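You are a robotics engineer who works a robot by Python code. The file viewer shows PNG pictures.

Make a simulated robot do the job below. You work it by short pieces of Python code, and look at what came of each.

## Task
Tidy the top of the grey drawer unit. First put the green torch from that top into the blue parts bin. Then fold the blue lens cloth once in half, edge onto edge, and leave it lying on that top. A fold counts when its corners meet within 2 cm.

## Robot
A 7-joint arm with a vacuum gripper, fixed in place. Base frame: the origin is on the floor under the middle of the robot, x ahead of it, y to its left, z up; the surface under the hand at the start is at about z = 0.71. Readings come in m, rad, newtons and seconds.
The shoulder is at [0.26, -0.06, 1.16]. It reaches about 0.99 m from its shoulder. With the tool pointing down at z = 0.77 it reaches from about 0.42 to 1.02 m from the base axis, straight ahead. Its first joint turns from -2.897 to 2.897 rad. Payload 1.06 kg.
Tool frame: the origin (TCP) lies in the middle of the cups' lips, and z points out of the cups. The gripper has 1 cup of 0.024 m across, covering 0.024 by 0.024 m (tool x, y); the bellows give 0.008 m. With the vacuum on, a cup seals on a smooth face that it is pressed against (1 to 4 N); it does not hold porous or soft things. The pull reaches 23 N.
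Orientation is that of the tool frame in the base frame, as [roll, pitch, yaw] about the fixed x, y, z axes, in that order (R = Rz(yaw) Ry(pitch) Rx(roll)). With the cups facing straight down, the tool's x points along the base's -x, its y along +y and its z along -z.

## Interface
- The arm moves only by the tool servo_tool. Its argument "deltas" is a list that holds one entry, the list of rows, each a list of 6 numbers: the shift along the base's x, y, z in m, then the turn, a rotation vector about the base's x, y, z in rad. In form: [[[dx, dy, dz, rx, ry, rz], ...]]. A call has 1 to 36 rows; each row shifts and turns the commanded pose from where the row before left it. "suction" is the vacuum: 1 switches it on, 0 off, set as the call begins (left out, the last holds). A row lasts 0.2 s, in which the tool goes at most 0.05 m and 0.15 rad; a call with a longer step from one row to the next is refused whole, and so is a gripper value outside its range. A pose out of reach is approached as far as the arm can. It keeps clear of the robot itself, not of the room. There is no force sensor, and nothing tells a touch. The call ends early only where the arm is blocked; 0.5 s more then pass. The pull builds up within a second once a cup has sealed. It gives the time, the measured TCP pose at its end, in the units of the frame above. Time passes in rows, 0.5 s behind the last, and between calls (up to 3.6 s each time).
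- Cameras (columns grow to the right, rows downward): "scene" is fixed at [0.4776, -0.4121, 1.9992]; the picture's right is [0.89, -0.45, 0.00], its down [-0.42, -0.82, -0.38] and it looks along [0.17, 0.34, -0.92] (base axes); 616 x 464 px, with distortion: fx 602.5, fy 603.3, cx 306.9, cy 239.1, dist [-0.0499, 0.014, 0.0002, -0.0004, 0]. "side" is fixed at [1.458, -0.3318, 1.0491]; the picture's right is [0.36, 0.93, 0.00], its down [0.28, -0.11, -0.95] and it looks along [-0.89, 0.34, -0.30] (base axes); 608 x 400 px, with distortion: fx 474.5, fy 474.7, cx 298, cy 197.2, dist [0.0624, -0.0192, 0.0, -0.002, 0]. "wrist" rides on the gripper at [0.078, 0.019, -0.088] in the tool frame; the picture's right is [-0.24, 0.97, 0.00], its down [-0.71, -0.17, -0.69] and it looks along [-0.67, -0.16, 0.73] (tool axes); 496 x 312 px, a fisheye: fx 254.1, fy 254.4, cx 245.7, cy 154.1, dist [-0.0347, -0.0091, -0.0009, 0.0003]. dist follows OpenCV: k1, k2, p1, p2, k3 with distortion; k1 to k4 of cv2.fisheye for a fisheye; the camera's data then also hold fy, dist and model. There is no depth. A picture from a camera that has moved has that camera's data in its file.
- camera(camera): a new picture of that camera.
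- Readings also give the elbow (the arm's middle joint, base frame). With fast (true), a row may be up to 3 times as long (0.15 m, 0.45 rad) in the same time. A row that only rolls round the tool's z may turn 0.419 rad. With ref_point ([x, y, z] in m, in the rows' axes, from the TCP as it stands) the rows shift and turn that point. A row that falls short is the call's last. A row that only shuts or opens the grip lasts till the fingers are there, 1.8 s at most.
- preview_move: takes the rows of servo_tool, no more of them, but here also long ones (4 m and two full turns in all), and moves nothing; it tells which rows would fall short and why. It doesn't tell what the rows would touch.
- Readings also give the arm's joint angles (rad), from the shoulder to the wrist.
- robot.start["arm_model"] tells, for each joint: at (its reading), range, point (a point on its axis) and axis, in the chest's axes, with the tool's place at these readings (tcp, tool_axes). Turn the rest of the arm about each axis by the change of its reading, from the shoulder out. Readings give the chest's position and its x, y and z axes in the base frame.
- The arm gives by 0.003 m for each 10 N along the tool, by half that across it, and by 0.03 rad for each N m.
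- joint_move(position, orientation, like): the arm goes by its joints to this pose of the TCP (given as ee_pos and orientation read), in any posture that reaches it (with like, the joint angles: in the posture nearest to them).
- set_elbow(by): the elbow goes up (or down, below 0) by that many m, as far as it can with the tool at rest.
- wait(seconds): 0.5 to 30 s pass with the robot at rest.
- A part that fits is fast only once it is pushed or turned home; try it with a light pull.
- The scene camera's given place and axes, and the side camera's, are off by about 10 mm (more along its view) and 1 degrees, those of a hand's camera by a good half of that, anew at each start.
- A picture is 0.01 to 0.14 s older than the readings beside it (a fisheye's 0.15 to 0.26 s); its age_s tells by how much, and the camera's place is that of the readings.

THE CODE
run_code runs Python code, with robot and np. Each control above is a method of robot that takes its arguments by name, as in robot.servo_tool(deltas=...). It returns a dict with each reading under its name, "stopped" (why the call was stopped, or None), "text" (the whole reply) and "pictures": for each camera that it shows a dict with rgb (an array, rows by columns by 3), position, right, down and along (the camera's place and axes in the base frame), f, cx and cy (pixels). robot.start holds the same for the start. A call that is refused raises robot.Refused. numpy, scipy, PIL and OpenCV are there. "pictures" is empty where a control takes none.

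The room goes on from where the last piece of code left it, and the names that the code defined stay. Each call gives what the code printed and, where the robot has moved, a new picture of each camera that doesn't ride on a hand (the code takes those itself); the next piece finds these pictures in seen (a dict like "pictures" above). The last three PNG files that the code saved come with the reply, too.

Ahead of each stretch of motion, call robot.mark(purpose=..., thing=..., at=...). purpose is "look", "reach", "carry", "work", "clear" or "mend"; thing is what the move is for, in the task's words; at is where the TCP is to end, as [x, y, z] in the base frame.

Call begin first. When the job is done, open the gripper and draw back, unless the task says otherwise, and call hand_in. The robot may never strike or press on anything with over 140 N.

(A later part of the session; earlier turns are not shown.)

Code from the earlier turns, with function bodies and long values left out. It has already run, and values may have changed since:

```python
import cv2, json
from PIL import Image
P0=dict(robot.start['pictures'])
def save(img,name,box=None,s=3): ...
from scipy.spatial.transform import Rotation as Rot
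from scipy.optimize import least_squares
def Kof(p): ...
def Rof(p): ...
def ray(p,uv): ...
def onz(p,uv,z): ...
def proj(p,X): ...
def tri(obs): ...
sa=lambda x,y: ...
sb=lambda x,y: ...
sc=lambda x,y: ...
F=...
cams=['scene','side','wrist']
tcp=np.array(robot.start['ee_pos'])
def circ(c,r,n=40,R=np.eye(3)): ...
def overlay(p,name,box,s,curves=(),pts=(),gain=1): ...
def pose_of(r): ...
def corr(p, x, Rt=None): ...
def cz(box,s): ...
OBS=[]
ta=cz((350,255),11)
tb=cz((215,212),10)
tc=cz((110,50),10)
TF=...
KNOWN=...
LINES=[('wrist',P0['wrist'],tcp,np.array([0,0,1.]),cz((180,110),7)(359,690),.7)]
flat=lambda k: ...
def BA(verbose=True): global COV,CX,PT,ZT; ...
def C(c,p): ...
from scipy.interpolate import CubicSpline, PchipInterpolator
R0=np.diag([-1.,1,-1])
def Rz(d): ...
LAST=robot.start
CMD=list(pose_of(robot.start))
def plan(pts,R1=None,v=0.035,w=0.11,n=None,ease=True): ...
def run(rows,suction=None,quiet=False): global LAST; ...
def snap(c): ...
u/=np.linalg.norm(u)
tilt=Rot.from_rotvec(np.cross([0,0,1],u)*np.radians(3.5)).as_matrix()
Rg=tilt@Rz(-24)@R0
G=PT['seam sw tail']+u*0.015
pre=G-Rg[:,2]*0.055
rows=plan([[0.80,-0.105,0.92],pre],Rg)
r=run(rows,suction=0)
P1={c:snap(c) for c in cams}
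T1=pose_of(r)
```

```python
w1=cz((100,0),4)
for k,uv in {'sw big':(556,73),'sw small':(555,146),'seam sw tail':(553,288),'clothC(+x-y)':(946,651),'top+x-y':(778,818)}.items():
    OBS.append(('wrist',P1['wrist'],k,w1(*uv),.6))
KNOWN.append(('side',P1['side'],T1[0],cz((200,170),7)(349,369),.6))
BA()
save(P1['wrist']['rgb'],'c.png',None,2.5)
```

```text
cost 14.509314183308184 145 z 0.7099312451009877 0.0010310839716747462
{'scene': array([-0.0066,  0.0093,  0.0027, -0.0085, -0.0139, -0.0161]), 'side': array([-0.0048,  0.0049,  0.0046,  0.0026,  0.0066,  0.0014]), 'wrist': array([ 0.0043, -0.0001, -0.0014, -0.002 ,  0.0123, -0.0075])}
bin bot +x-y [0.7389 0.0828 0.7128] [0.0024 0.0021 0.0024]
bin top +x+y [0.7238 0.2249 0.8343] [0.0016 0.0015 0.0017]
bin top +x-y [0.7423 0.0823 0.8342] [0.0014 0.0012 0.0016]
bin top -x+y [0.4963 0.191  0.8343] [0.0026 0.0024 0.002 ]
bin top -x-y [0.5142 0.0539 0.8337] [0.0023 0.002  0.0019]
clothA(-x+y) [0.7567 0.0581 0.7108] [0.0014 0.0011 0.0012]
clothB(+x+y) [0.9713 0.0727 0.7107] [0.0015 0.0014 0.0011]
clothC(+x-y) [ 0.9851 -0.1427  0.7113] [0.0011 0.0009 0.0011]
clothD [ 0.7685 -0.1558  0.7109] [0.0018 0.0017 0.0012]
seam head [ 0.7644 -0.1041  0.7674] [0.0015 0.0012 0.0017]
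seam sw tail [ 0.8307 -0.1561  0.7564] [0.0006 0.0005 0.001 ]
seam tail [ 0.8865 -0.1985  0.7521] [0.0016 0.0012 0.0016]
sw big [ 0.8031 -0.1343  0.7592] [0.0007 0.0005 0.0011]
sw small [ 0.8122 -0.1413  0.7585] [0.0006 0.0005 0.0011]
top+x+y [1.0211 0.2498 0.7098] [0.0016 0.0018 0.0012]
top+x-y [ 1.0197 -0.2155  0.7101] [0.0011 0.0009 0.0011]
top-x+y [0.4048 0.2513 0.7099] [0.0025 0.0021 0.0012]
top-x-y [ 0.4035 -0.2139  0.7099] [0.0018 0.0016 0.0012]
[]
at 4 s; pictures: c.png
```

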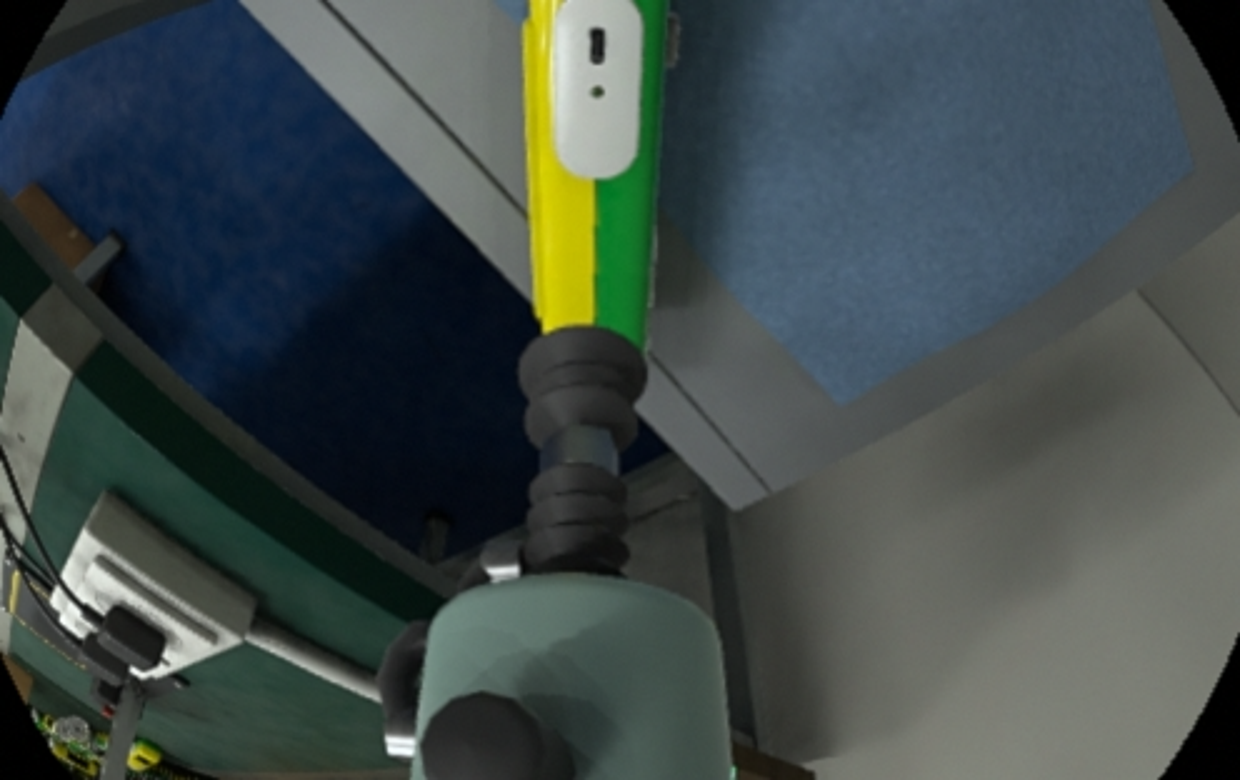

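```python
G=PT['seam sw tail']+u*0.0145;G[2]-=.001
tgt=G+Rg[:,2]*0.0055
robot.mark(purpose='reach',thing='green torch',at=tgt.tolist())
rows=plan([G-Rg[:,2]*0.006],n=3,ease=False)
rows=np.r_[rows*np.array([[1.2],[1.1],[.7]]),[np.r_[Rg[:,2]*0.0065,0,0,0]],[np.r_[Rg[:,2]*0.005,0,0,0]],np.zeros((2,6))]
r=run(rows,suction=1);print(r['text'])
P2={c:snap(c) for c in cams};T2=pose_of(r)
overlay(C('wrist',P2['wrist']),'c.png',(100,0,400,260),4,[circ(G,.012,R=Rg)],[PT[k] for k in TF])
overlay(C('side',P2['side']),'b.png',(200,190,330,320),8,[],[PT[k] for k in TF],1.5)
```

```text
n 7 t 5.5 pos [ 0.842  -0.1653  0.7552] err [ 0.0001 -0.0005  0.0053] rerr [-0.0025 -0.0058  0.0019] stopped None q [0.077, 1.216, 0.005, 1.47, 0.051, 0.501, 0.297]
time: 5.5
ee_pos: [0.842, -0.1653, 0.7552]
orientation: [3.127, -0.053, 2.725]
joint angles: [0.077, 1.216, 0.005, 1.47, 0.051, 0.501, 0.297]
elbow: [0.6611, -0.0914, 1.2653]
joints allow a turn about the tool's z of: [3.316, -4.189]
chest position: [0.2598, -0.0011, 1.1595]
chest axes: [[1.0, 0.0, -0.0006], [0.0, 1.0, 0.0001], [0.0006, -0.0001, 1.0]]
at 6 s; pictures: scene, side, c.png, b.png
```

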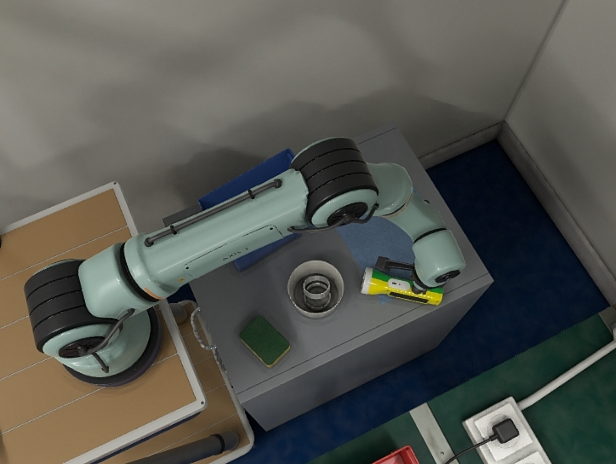

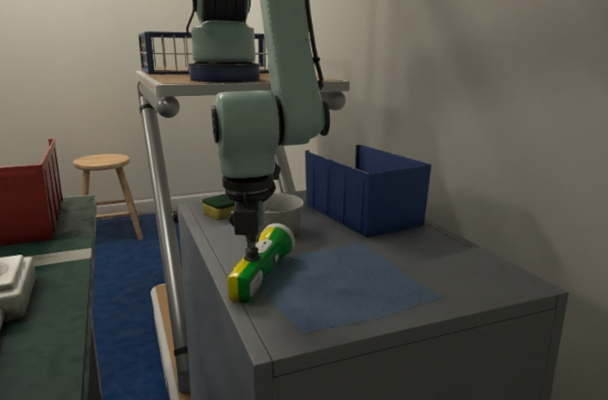

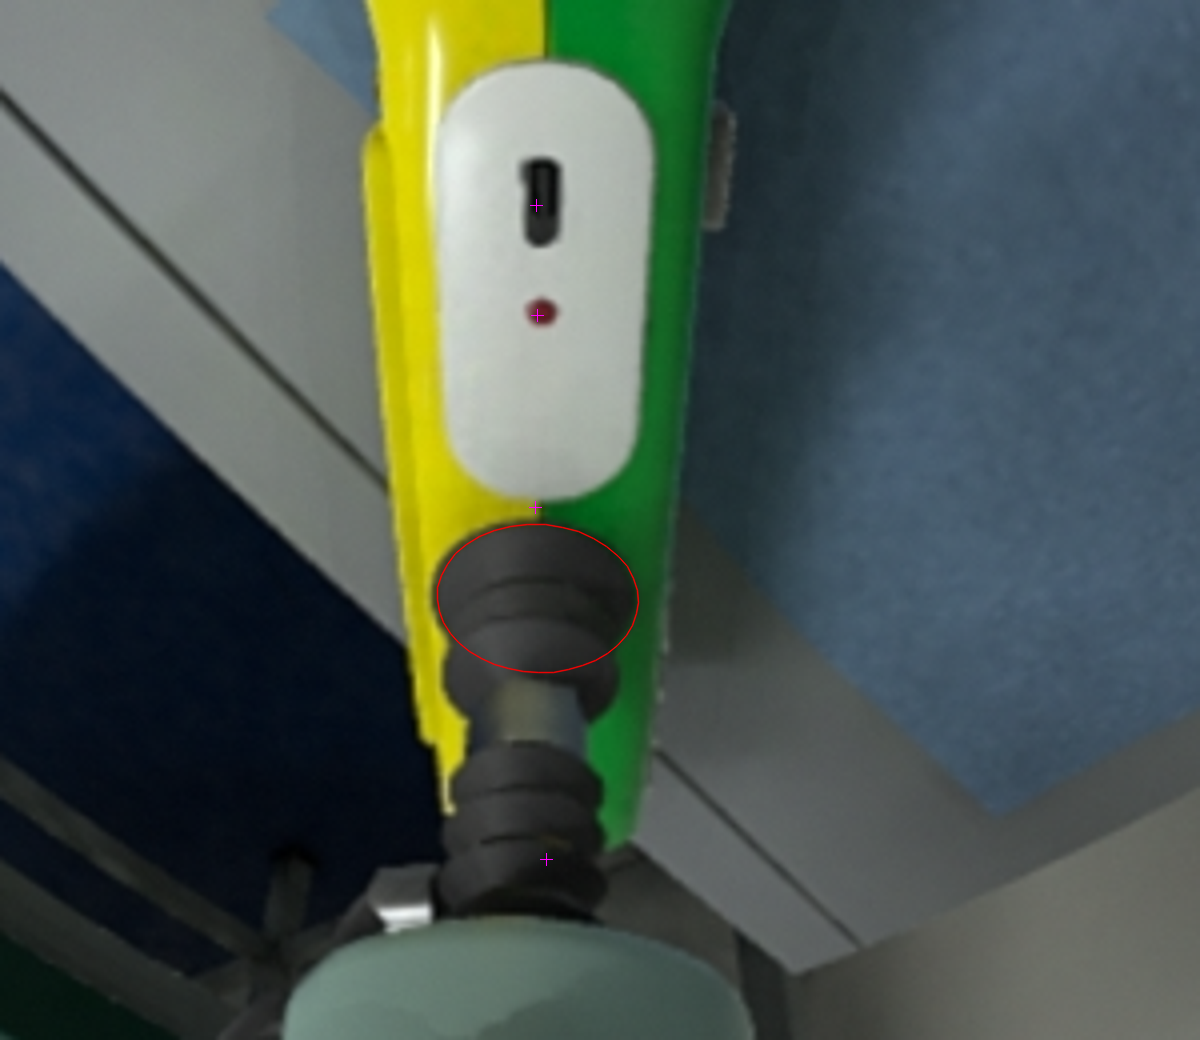

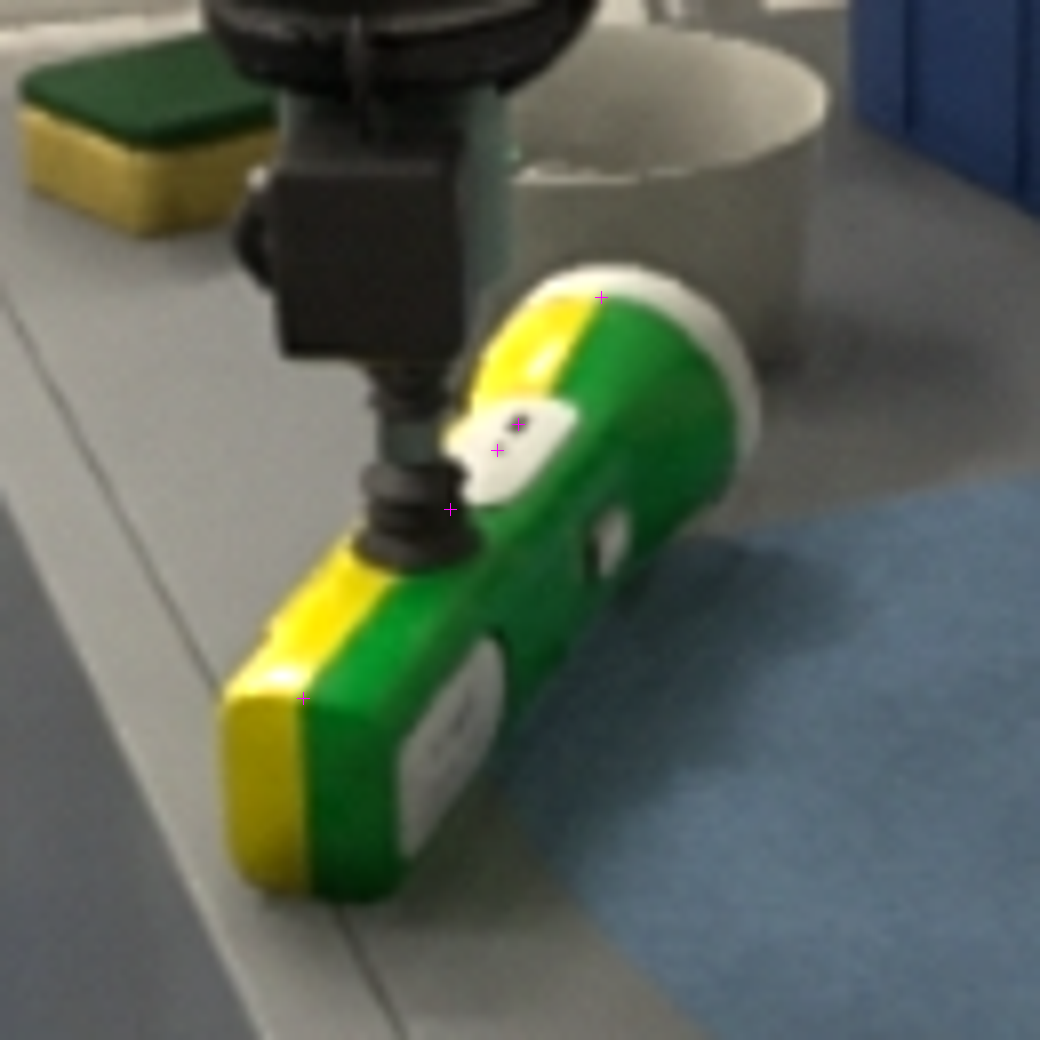

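```python
ax=(PT['bin top +x-y']-PT['bin top -x-y']+PT['bin top +x+y']-PT['bin top -x+y']);ax[2]=0;ax/=np.linalg.norm(ax)
bc=np.mean([PT[k] for k in PT if k.startswith('bin top')],axis=0)
place=bc+ax*0.016;place[2]=0.76
print(ax,bc,place)
robot.mark(purpose='carry',thing='green torch',at=place.tolist())
rows=np.array([[0,0,z,0,0,0] for z in (.007,.012,.016,.015)])
r=run(rows)
P3={c:snap(c) for c in cams};T3=pose_of(r)
overlay(C('wrist',P3['wrist']),'c.png',(100,0,400,260),3,[],[])
overlay(C('side',P3['side']),'b.png',(200,160,330,320),6,[],[PT[k] for k in TF],1.5)
```

```text
[0.9908 0.1354 0.    ] [0.6191 0.138  0.8341] [0.635  0.1402 0.76  ]
n 4 t 6.7 pos [ 0.8413 -0.1645  0.8001] err [-0.0006  0.0003  0.0002] rerr [-0.0011  0.0023  0.004 ] stopped None q [0.077, 1.121, 0.003, 1.518, 0.058, 0.555, 0.291]
at 7 s; pictures: scene, side, c.png, b.png
```

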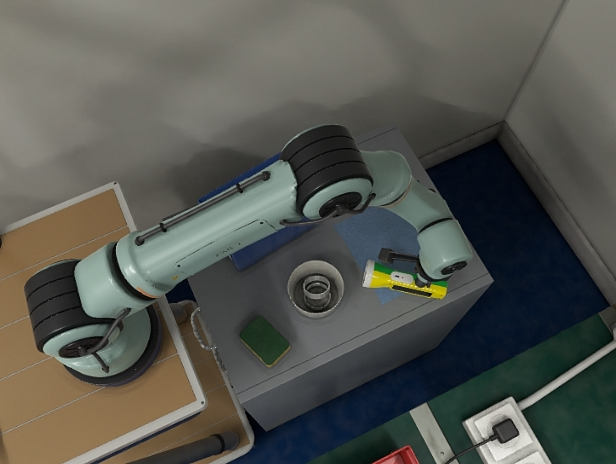

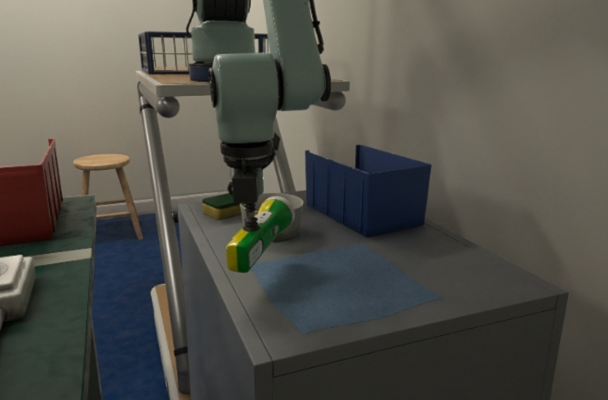

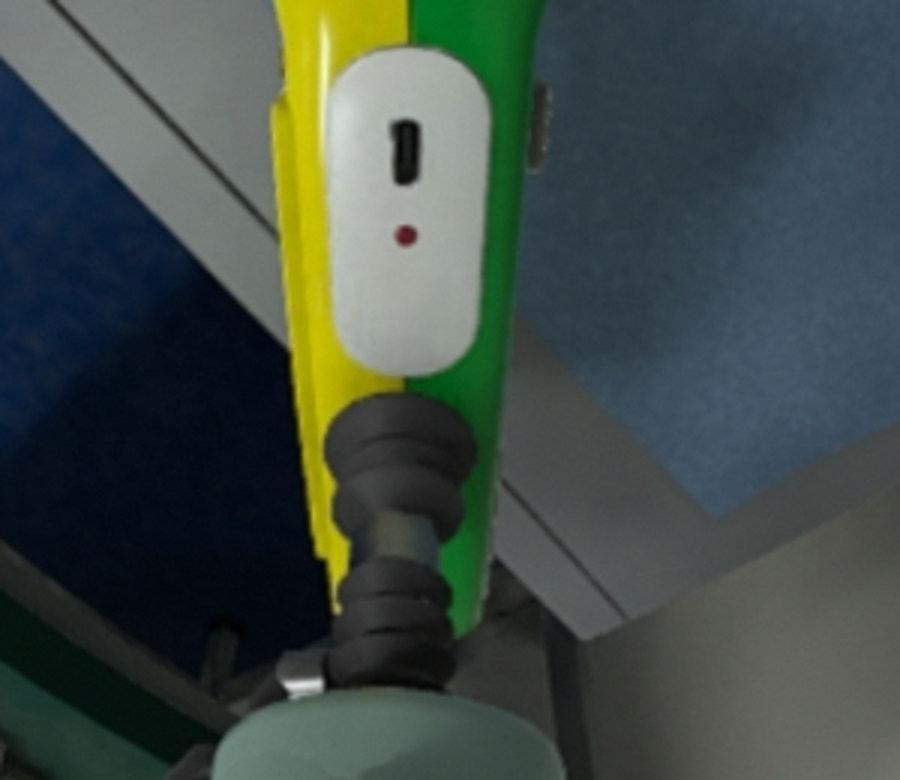

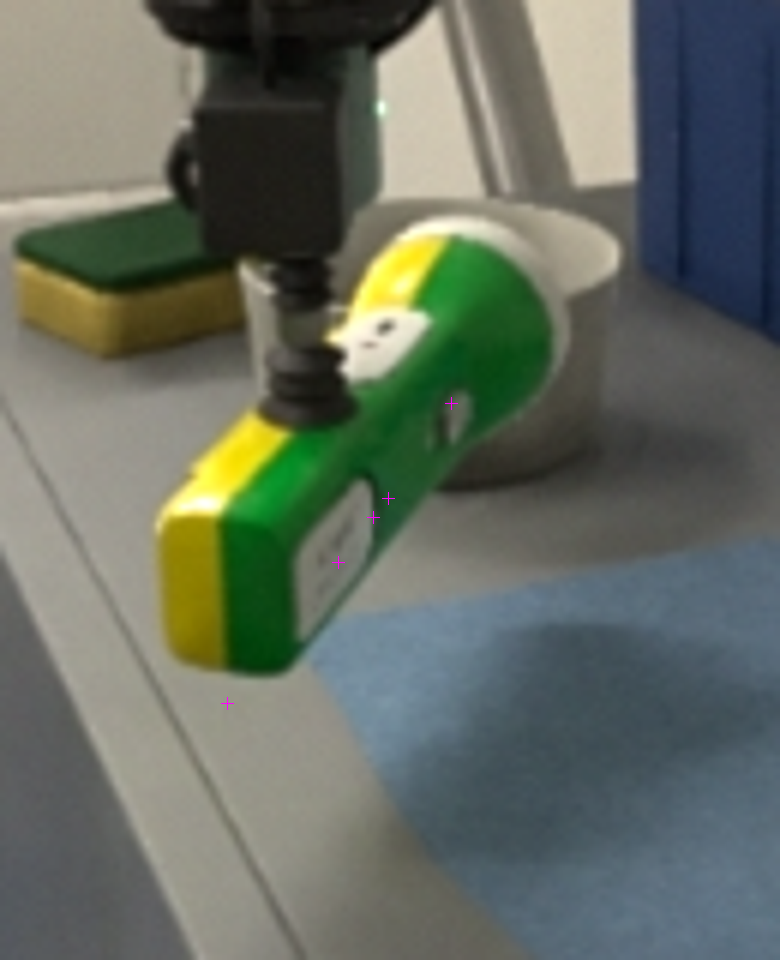

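```python
S0=C('scene',P0['scene'])
print([onz(S0,sa(*q),0) for q in [(935,208),(1175,103),(10,615)]])
Rp=Rz(np.degrees(np.arctan2(ax[1],ax[0])-np.arctan2(u[1],u[0])))@Rg
over=place.copy();over[2]=0.865
rows=plan([[0.825,-0.135,0.875],[0.74,0.0,0.925],[place[0]+.008,place[1]-.015,0.915],over],Rp,v=0.032)
print(len(rows));print(np.cumsum(rows,axis=0)[:,:3]+CMD[0])
print(robot.preview_move(deltas=[rows.tolist()])['text'])
overlay(S0,'a.png',(180,130,350,290),6,[circ(np.r_[place[:2],.713],.012),np.array([PT[k] for k in ['bin top +x+y','bin top +x-y','bin top -x-y','bin top -x+y','bin top +x+y']])*[1,1,0]+[0,0,.713]],[],2.2)
```

```text
[array([1.3365, 0.3776, 0.    ]), array([1.6409, 0.3756, 0.    ]), array([0.2814, 0.3829, 0.    ])]
19
[[ 0.8407 -0.1623  0.8116]
 [ 0.8384 -0.1582  0.8272]
 [ 0.8349 -0.152   0.8457]
 [ 0.8292 -0.1422  0.8658]
 [ 0.8196 -0.1258  0.883 ]
 [ 0.807  -0.1047  0.8964]
 [ 0.7926 -0.0812  0.9073]
 [ 0.7769 -0.056   0.916 ]
 [ 0.7601 -0.0299  0.9221]
 [ 0.7424 -0.0035  0.925 ]
 [ 0.7238  0.0221  0.9248]
 [ 0.7046  0.0463  0.924 ]
 [ 0.686   0.0694  0.9228]
 [ 0.6684  0.0911  0.921 ]
 [ 0.6525  0.1113  0.9184]
 [ 0.6409  0.1289  0.9112]
 [ 0.6372  0.1352  0.8927]
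 [ 0.6356  0.1384  0.8769]
 [ 0.635   0.1402  0.865 ]]
every row is in reach
at 7 s; pictures: scene, side, a.png
```

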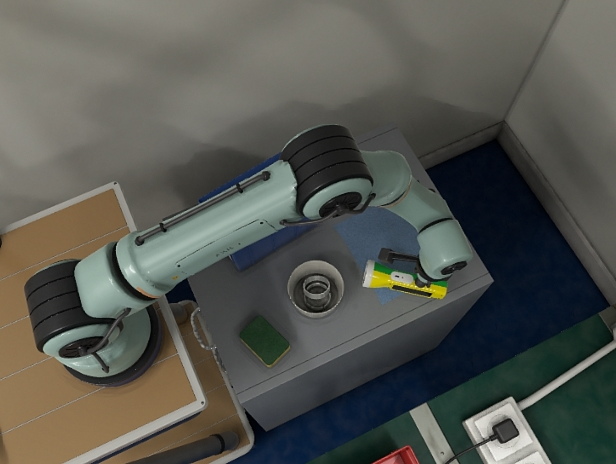

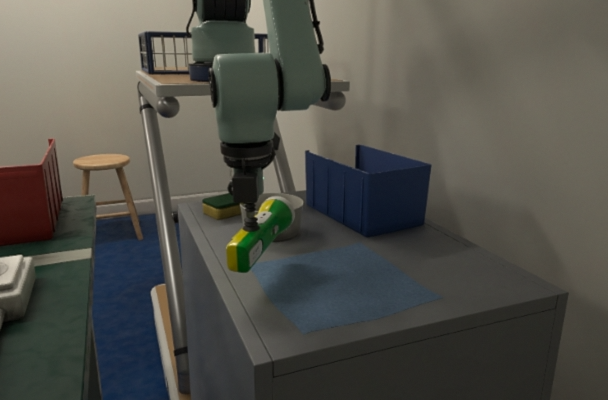

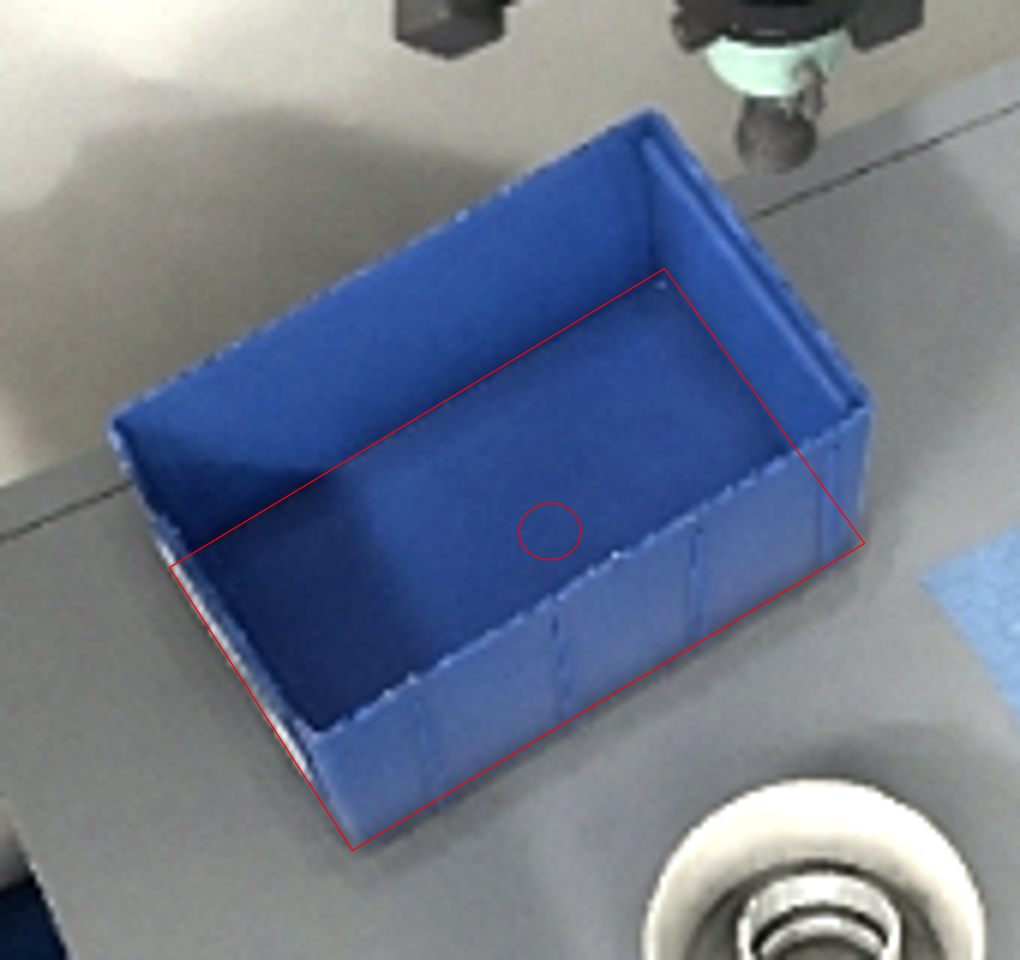

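```python
place=bc+ax*0.024;place[2]=0.76
over=place.copy();over[2]=0.865
rows=plan([[0.825,-0.135,0.875],[0.74,0.0,0.925],[place[0]+.005,place[1]-.012,0.915],over],Rp,v=0.032)
robot.mark(purpose='carry',thing='green torch',at=place.tolist())
r=run(rows)
P4={c:snap(c) for c in cams};T4=pose_of(r)
rim=np.array([PT[k] for k in ['bin top +x+y','bin top +x-y','bin top -x-y','bin top -x+y','bin top +x+y']])
def dens(P,n=12): return np.vstack([np.linspace(a,b,n) for a,b in zip(P[:-1],P[1:])])
overlay(C('wrist',P4['wrist']),'c.png',(0,0,496,312),2.5,[dens(rim)],[],1.3)
overlay(C('side',P4['side']),'b.png',(280,60,460,250),5,[rim],[],1.5)
```

```text
n 19 t 11.1 pos [0.6421 0.1426 0.8659] err [-0.0008  0.0013  0.0009] rerr [ 0.0059 -0.0012  0.0012] stopped None q [-0.583, 0.805, 0.056, 2.143, -0.037, 0.244, 0.283]
at 11 s; pictures: scene, side, c.png, b.png
```

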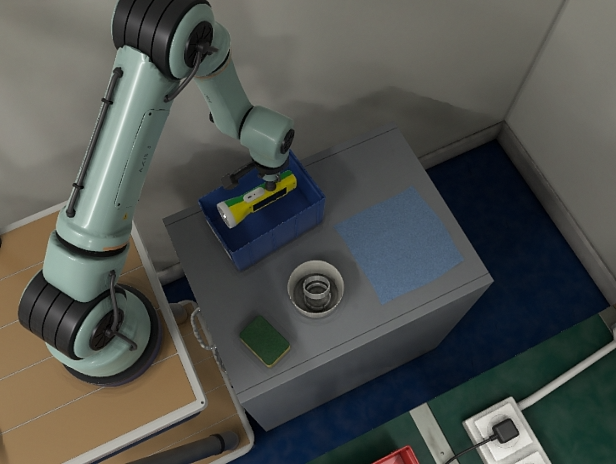

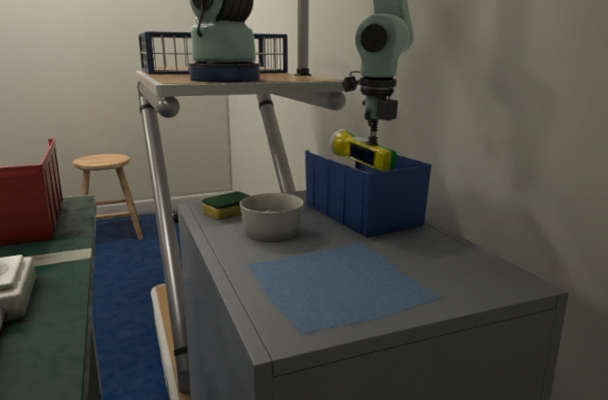

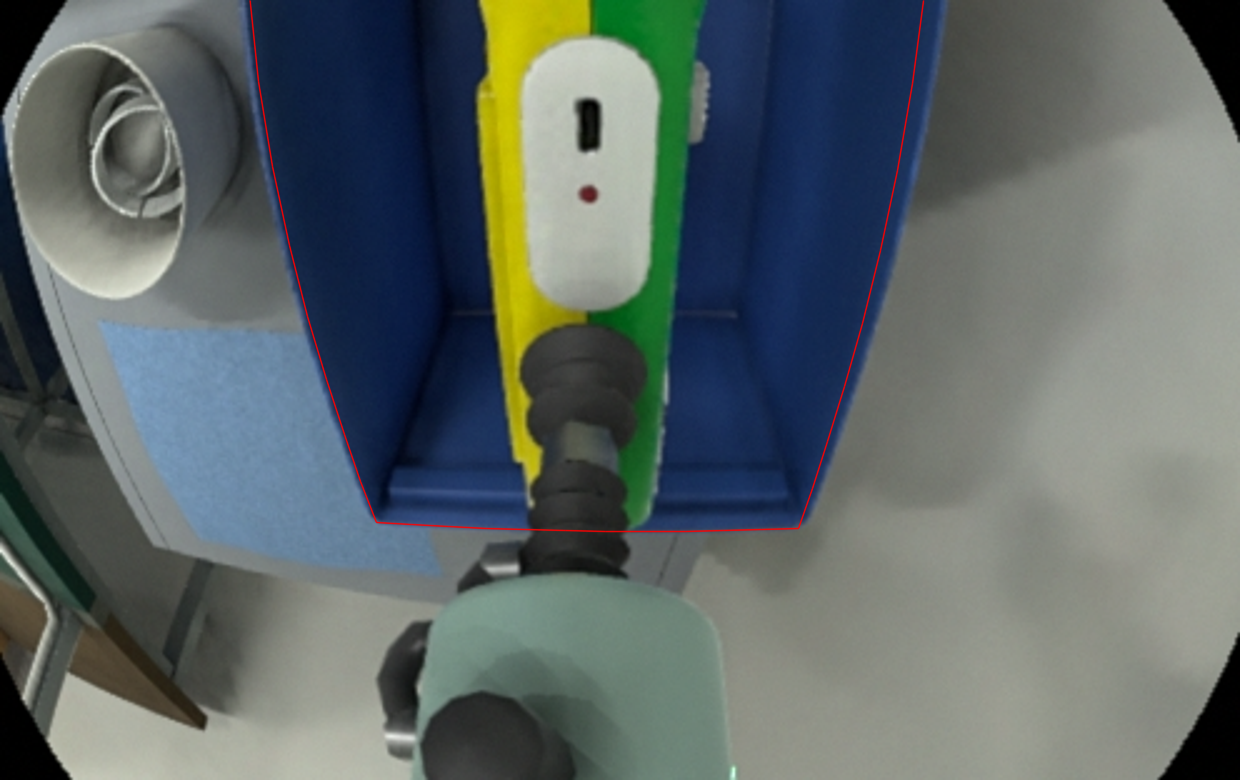

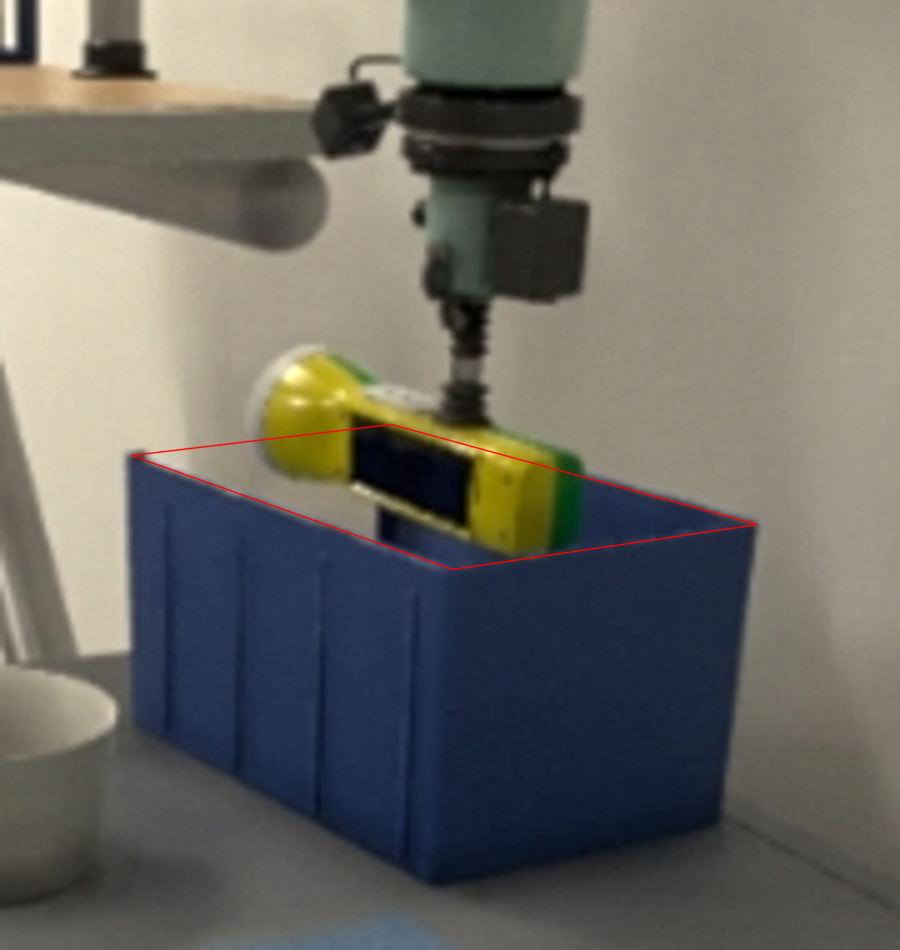

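```python
place[2]=0.7565
robot.mark(purpose='carry',thing='green torch',at=place.tolist())
dz=np.array([.012,.021,.024,.02,.014,.008,.005,.003,.0015]);dz*= (CMD[0][2]-place[2])/dz.sum()
r=run([[0,0,-z,0,0,0] for z in dz])
P5={c:snap(c) for c in cams};T5=pose_of(r)
overlay(C('wrist',P5['wrist']),'c.png',(0,0,496,312),2.5,[],[],1.3)
overlay(C('scene',P5['scene']),'a.png',(180,130,350,290),6,[],[],1.6)
```

```text
n 9 t 13.0 pos [0.642  0.1411 0.7589] err [-0.0009 -0.0002  0.0024] rerr [ 0.0059 -0.0012  0.0012] stopped None q [-0.599, 1.068, 0.038, 2.037, -0.04, 0.086, 0.281]
at 13 s; pictures: scene, side, c.png, a.png
```

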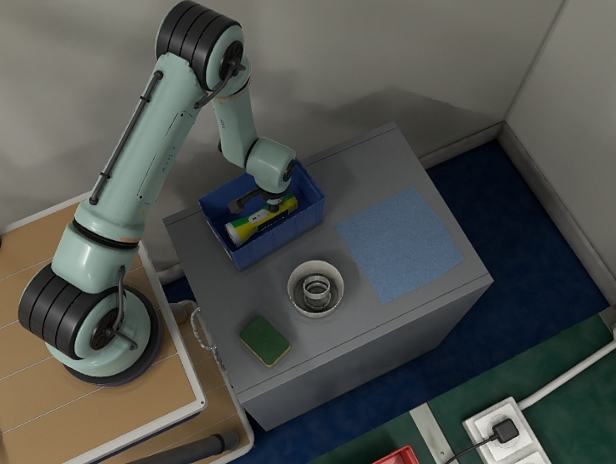

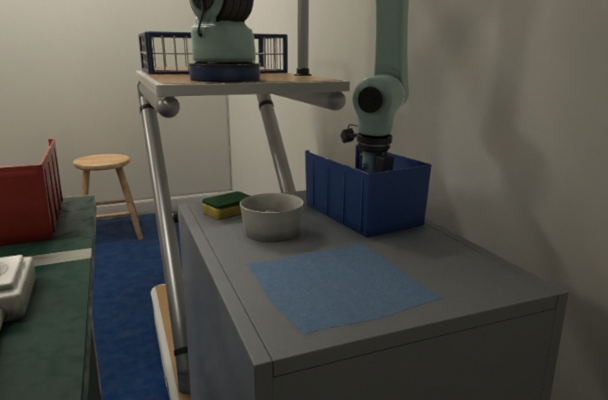

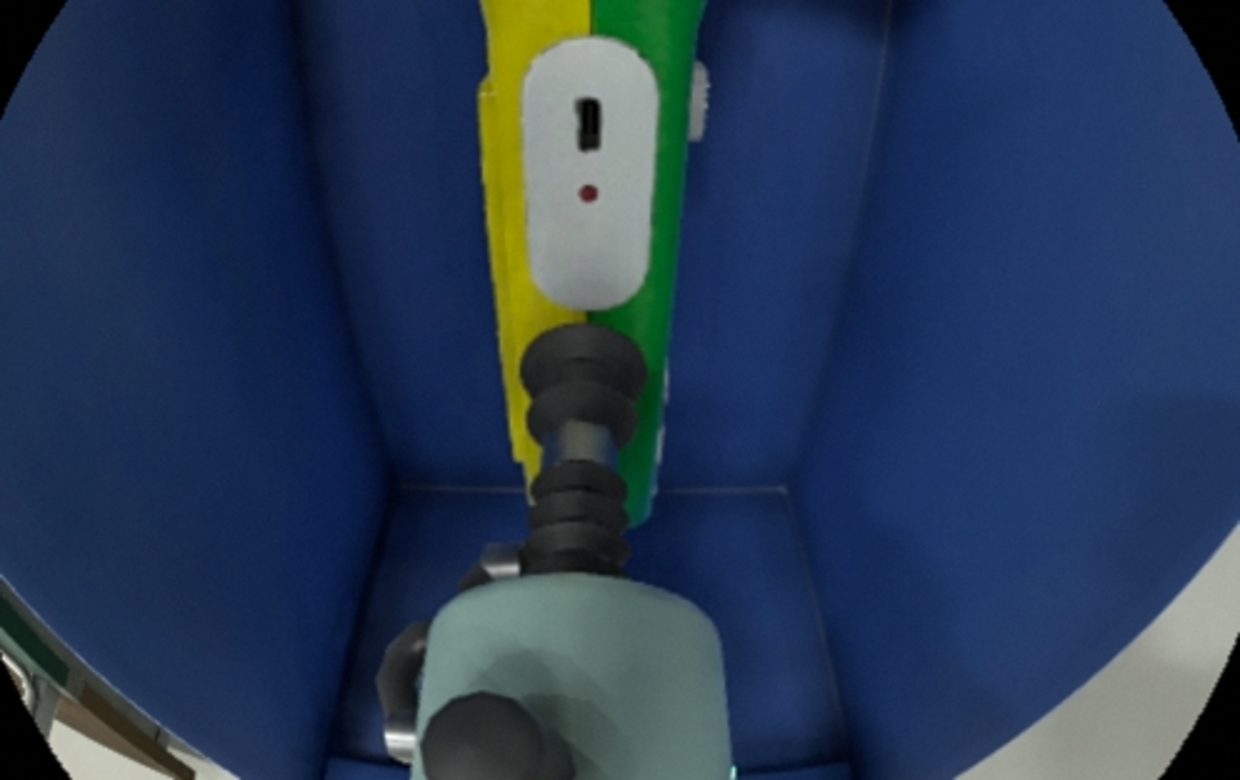

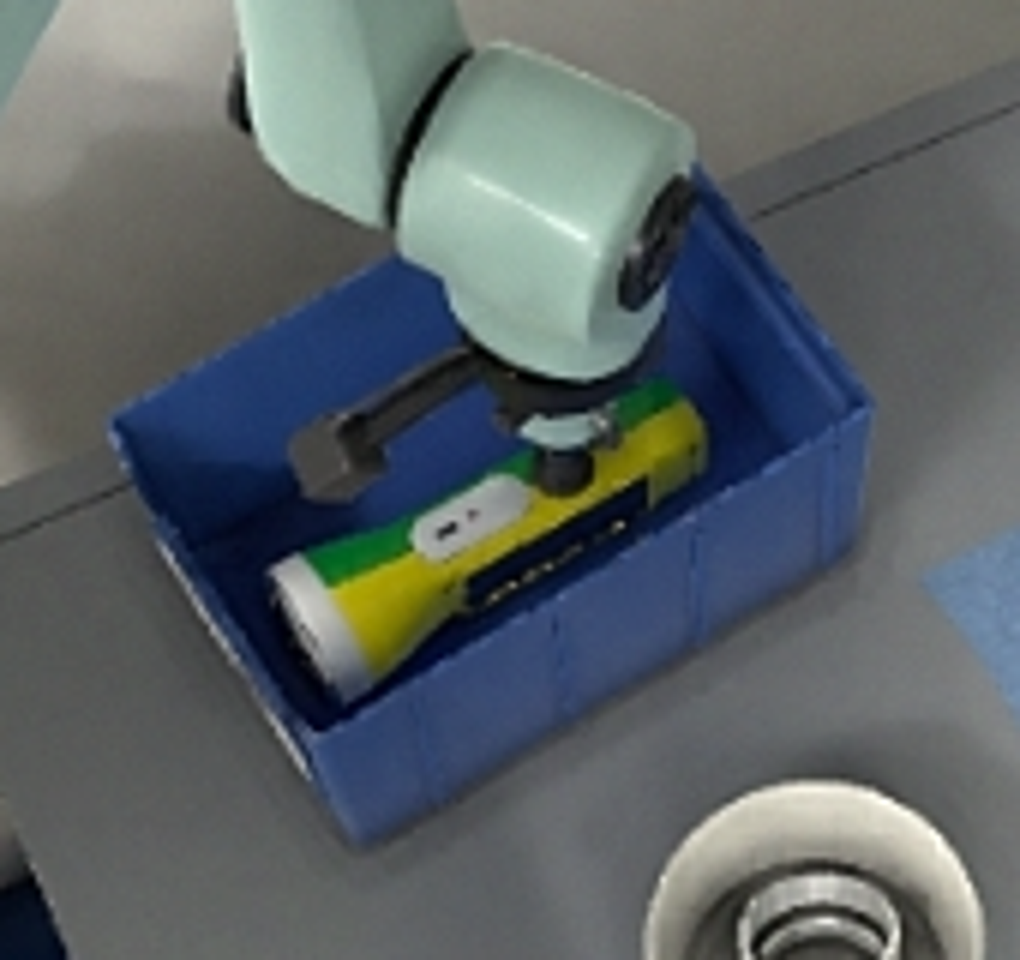

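```python
def stack(c,n=8):
    ps=[snap(c) for _ in range(n)];p=dict(ps[0]);p['rgb']=np.mean([q['rgb'] for q in ps],axis=0);return p
def ortho(p,x0=.68,x1=1.06,y0=-.25,y1=.13,z=.711,res=.0004,gain=1.5,grid=True):
    xs=np.arange(x0,x1,res);ys=np.arange(y1,y0,-res);X,Y=np.meshgrid(xs,ys)
    uv=proj(p,np.c_[X.ravel(),Y.ravel(),np.full(X.size,z)]).astype(np.float32).reshape(X.shape+(2,))
    im=cv2.remap(np.asarray(p['rgb']).astype(np.float32),uv[...,0],uv[...,1],cv2.INTER_CUBIC)
    im=np.ascontiguousarray(np.clip(im*gain,0,255).astype(np.uint8))
    if grid:
        for x in np.arange(np.ceil(x0/.05)*.05,x1,.05):
            i=int(round((x-x0)/res));cv2.putText(im,'%.2f'%x,(i-15,12),0,.4,(255,255,0))
            for y in np.arange(np.ceil(y0/.05)*.05,y1,.05):
                j=int(round((y1-y)/res));cv2.drawMarker(im,(i,j),(255,255,0),cv2.MARKER_CROSS,7,1)
        for y in np.arange(np.ceil(y0/.05)*.05,y1,.05): cv2.putText(im,'%.2f'%y,(0,int((y1-y)/res)+4),0,.4,(255,255,0))
    return im
S5={c:stack(c,4) for c in ['scene','side']}
Image.fromarray(ortho(C('scene',S5['scene']))).save('a.png')
overlay(C('side',S5['side']),'b.png',(235,230,455,345),6,[],[PT[k] for k in PT if k.startswith('cloth')],2)
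```

```text
at 13 s; pictures: a.png, b.png
```

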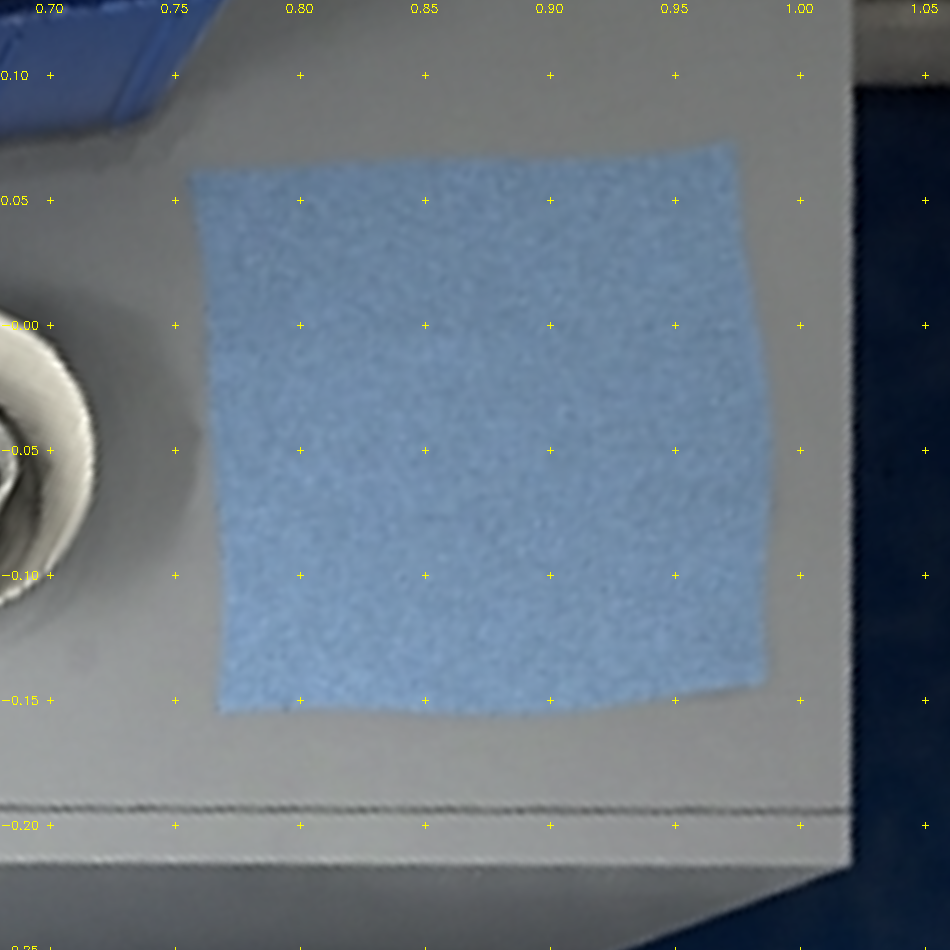

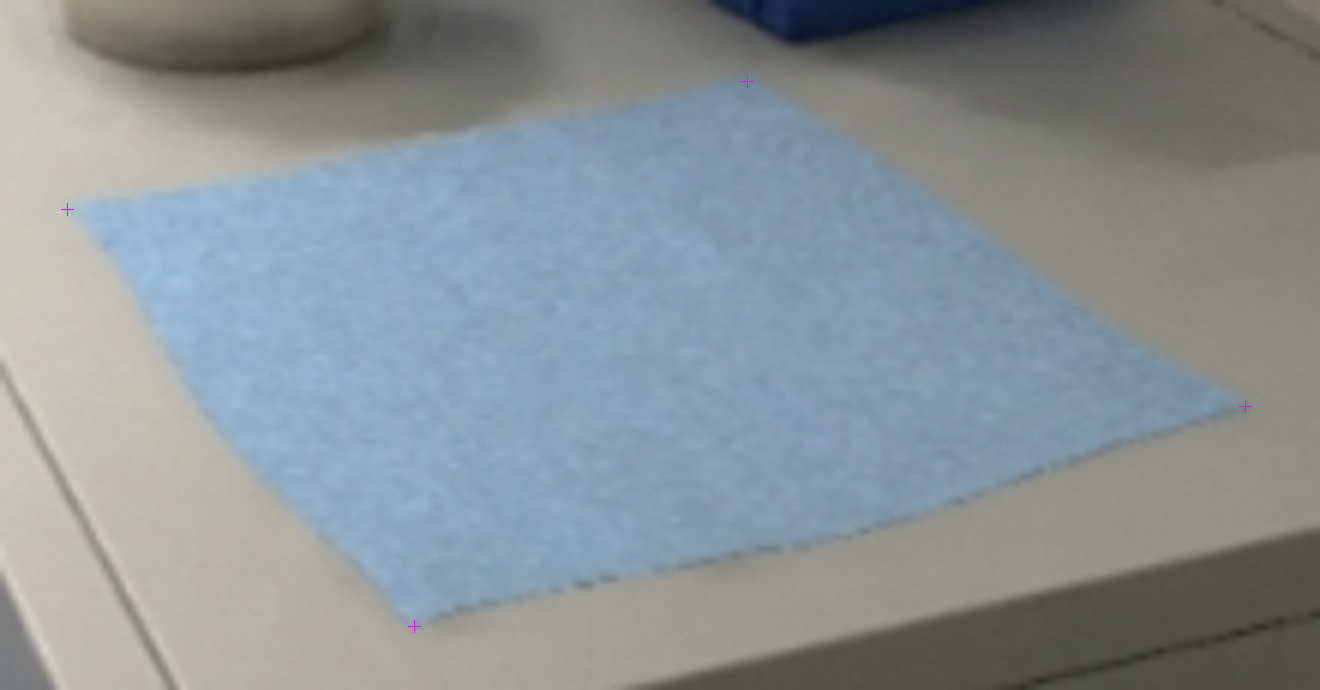

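```python
AM=robot.start['arm_model'];CH=np.array([0.2608,-0.0005,1.1594])
def fk(q):
    R=np.eye(3);t=np.zeros(3);pts=[];axs=[]
    for i in range(7):
        p=np.array(AM['point'][i]);a=np.array(AM['axis'][i]);a=a/np.linalg.norm(a)
        pts.append(R@p+t+CH);axs.append(R@a)
        Ri=Rot.from_rotvec(a*(q[i]-AM['at'][i])).as_matrix()
        t=R@(p-Ri@p)+t;R=R@Ri
    return R@np.array(AM['tcp'])+t+CH,R@np.array(AM['tool_axes']).T,np.array(pts),np.array(axs)
print(fk(LAST['joint angles']))
def Rx(d): return Rot.from_euler('x',d,degrees=True).as_matrix()
def Ry(d): return Rot.from_euler('y',d,degrees=True).as_matrix()
def prev(poses):
    p,R=CMD;rows=[]
    for q,S in poses:
        rows.append(np.r_[np.array(q)-p,Rot.from_matrix(S@R.T).as_rotvec()]);p,R=np.array(q),S
    return robot.preview_move(deltas=[np.array(rows).tolist()])
Rc=Rz(16)@R0
up=[([.643,.141,.9],CMD[1])]
for t in (60,75,90):
    r=prev(up+[([.865,.055,.78],Rc),([.865,.055,.711],Rc),([.87,-.045,.80],Rx(t*.6)@Rc),([.877,-.15,.74],Rx(t)@Rc)]);print('a',t,r['text'])
    r=prev(up+[([.877,-.143,.78],Rc),([.877,-.143,.711],Rc),([.87,-.045,.80],Rx(-t*.6)@Rc),([.865,.06,.74],Rx(-t)@Rc)]);print('b',t,r['text'])
print(r.keys())
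```

```text
(array([0.6405, 0.1415, 0.7605]), array([[-0.9282, -0.3678, -0.0562],
       [-0.3682,  0.9298, -0.004 ],
       [ 0.0538,  0.017 , -0.9984]]), array([[ 0.2597, -0.0606,  1.01  ],
       [ 0.2595, -0.0606,  1.16  ],
       [ 0.3492,  0.0007,  1.2198],
       [ 0.5734,  0.1555,  1.3249],
       [ 0.6071,  0.1841,  1.2093],
       [ 0.6516,  0.1424,  0.9581],
       [ 0.6477,  0.1421,  0.8883]]), array([[ 0.0011,  0.0001, -1.    ],
       [-0.5638,  0.8259, -0.0006],
       [ 0.7232,  0.494 ,  0.4827],
       [-0.5785,  0.815 ,  0.0327],
       [ 0.0118,  0.0486, -0.9987],
       [-0.6107,  0.7912,  0.0312],
       [-0.0562, -0.004 , -0.9984]]))
a 60 every row is in reach
b 60 every row is in reach
a 75 every row is in reach
b 75 every row is in reach
a 90 every row is in reach
b 90 every row is in reach
dict_keys(['stopped', 'text', 'every row is in reach', 'pictures'])
at 13 s; pictures: scene, side
```

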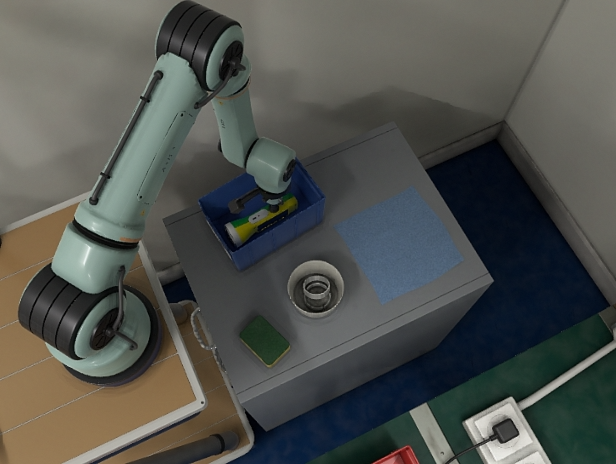

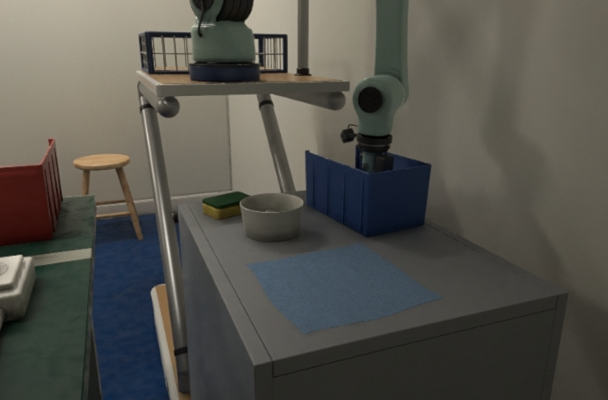

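```python
robot.mark(purpose='clear',thing='green torch',at=[.645,.141,.87])
r=run(np.r_[np.zeros((3,6)),[[0,0,z,0,0,0] for z in (.005,.012,.022,.033,.036)]],suction=0)
P6={c:snap(c) for c in cams}
overlay(C('wrist',P6['wrist']),'c.png',(0,0,496,312),2,[],[],1.3)
```

```text
n 8 t 15.5 pos [0.642  0.1434 0.8643] err [-0.0009  0.0021 -0.0002] rerr [ 0.0059 -0.0012  0.0012] stopped None q [-0.592, 0.81, 0.049, 2.14, -0.024, 0.241, 0.276]
at 16 s; pictures: scene, side, c.png
```

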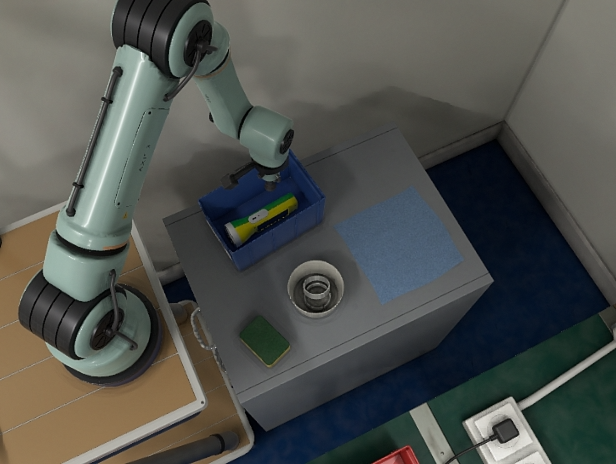

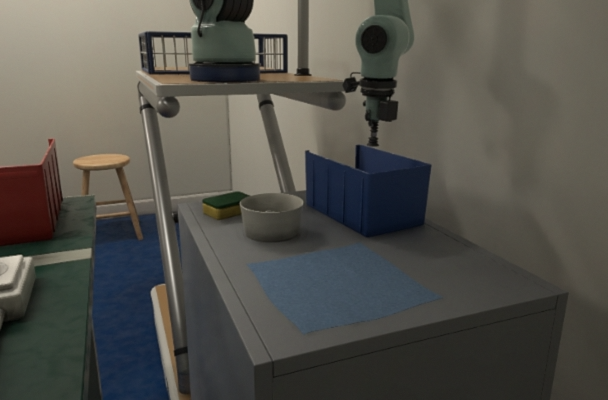

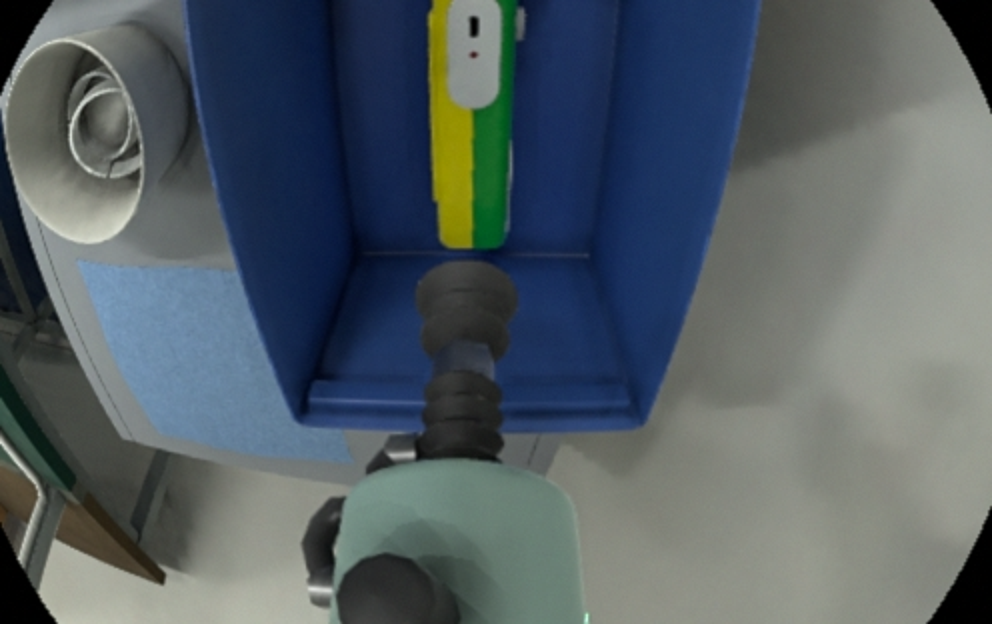

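```python
GC=np.array([0.866,0.0535,0.711])
Rc=Rz(17)@R0
robot.mark(purpose='reach',thing='blue lens cloth',at=GC.tolist())
rows=plan([[0.70,0.125,0.882],[0.79,0.085,0.865],[0.853,0.058,0.80],GC+[0,0,.03]],Rc,v=0.038)
r=run(rows)
P7={c:snap(c) for c in cams};T7=pose_of(r)
overlay(C('wrist',P7['wrist']),'c.png',(0,0,496,312),2.5,[circ(GC,.012)],[],1.3)
Image.fromarray(ortho(C('wrist',P7['wrist']))).save('a.png')
```

```text
n 11 t 18.4 pos [0.8639 0.053  0.7413] err [-0.0021 -0.0005  0.0003] rerr [-0.0021  0.0014 -0.0021] stopped None q [-0.23, 1.251, 0.094, 1.442, -0.204, 0.459, 0.15]
at 18 s; pictures: scene, side, c.png, a.png
```

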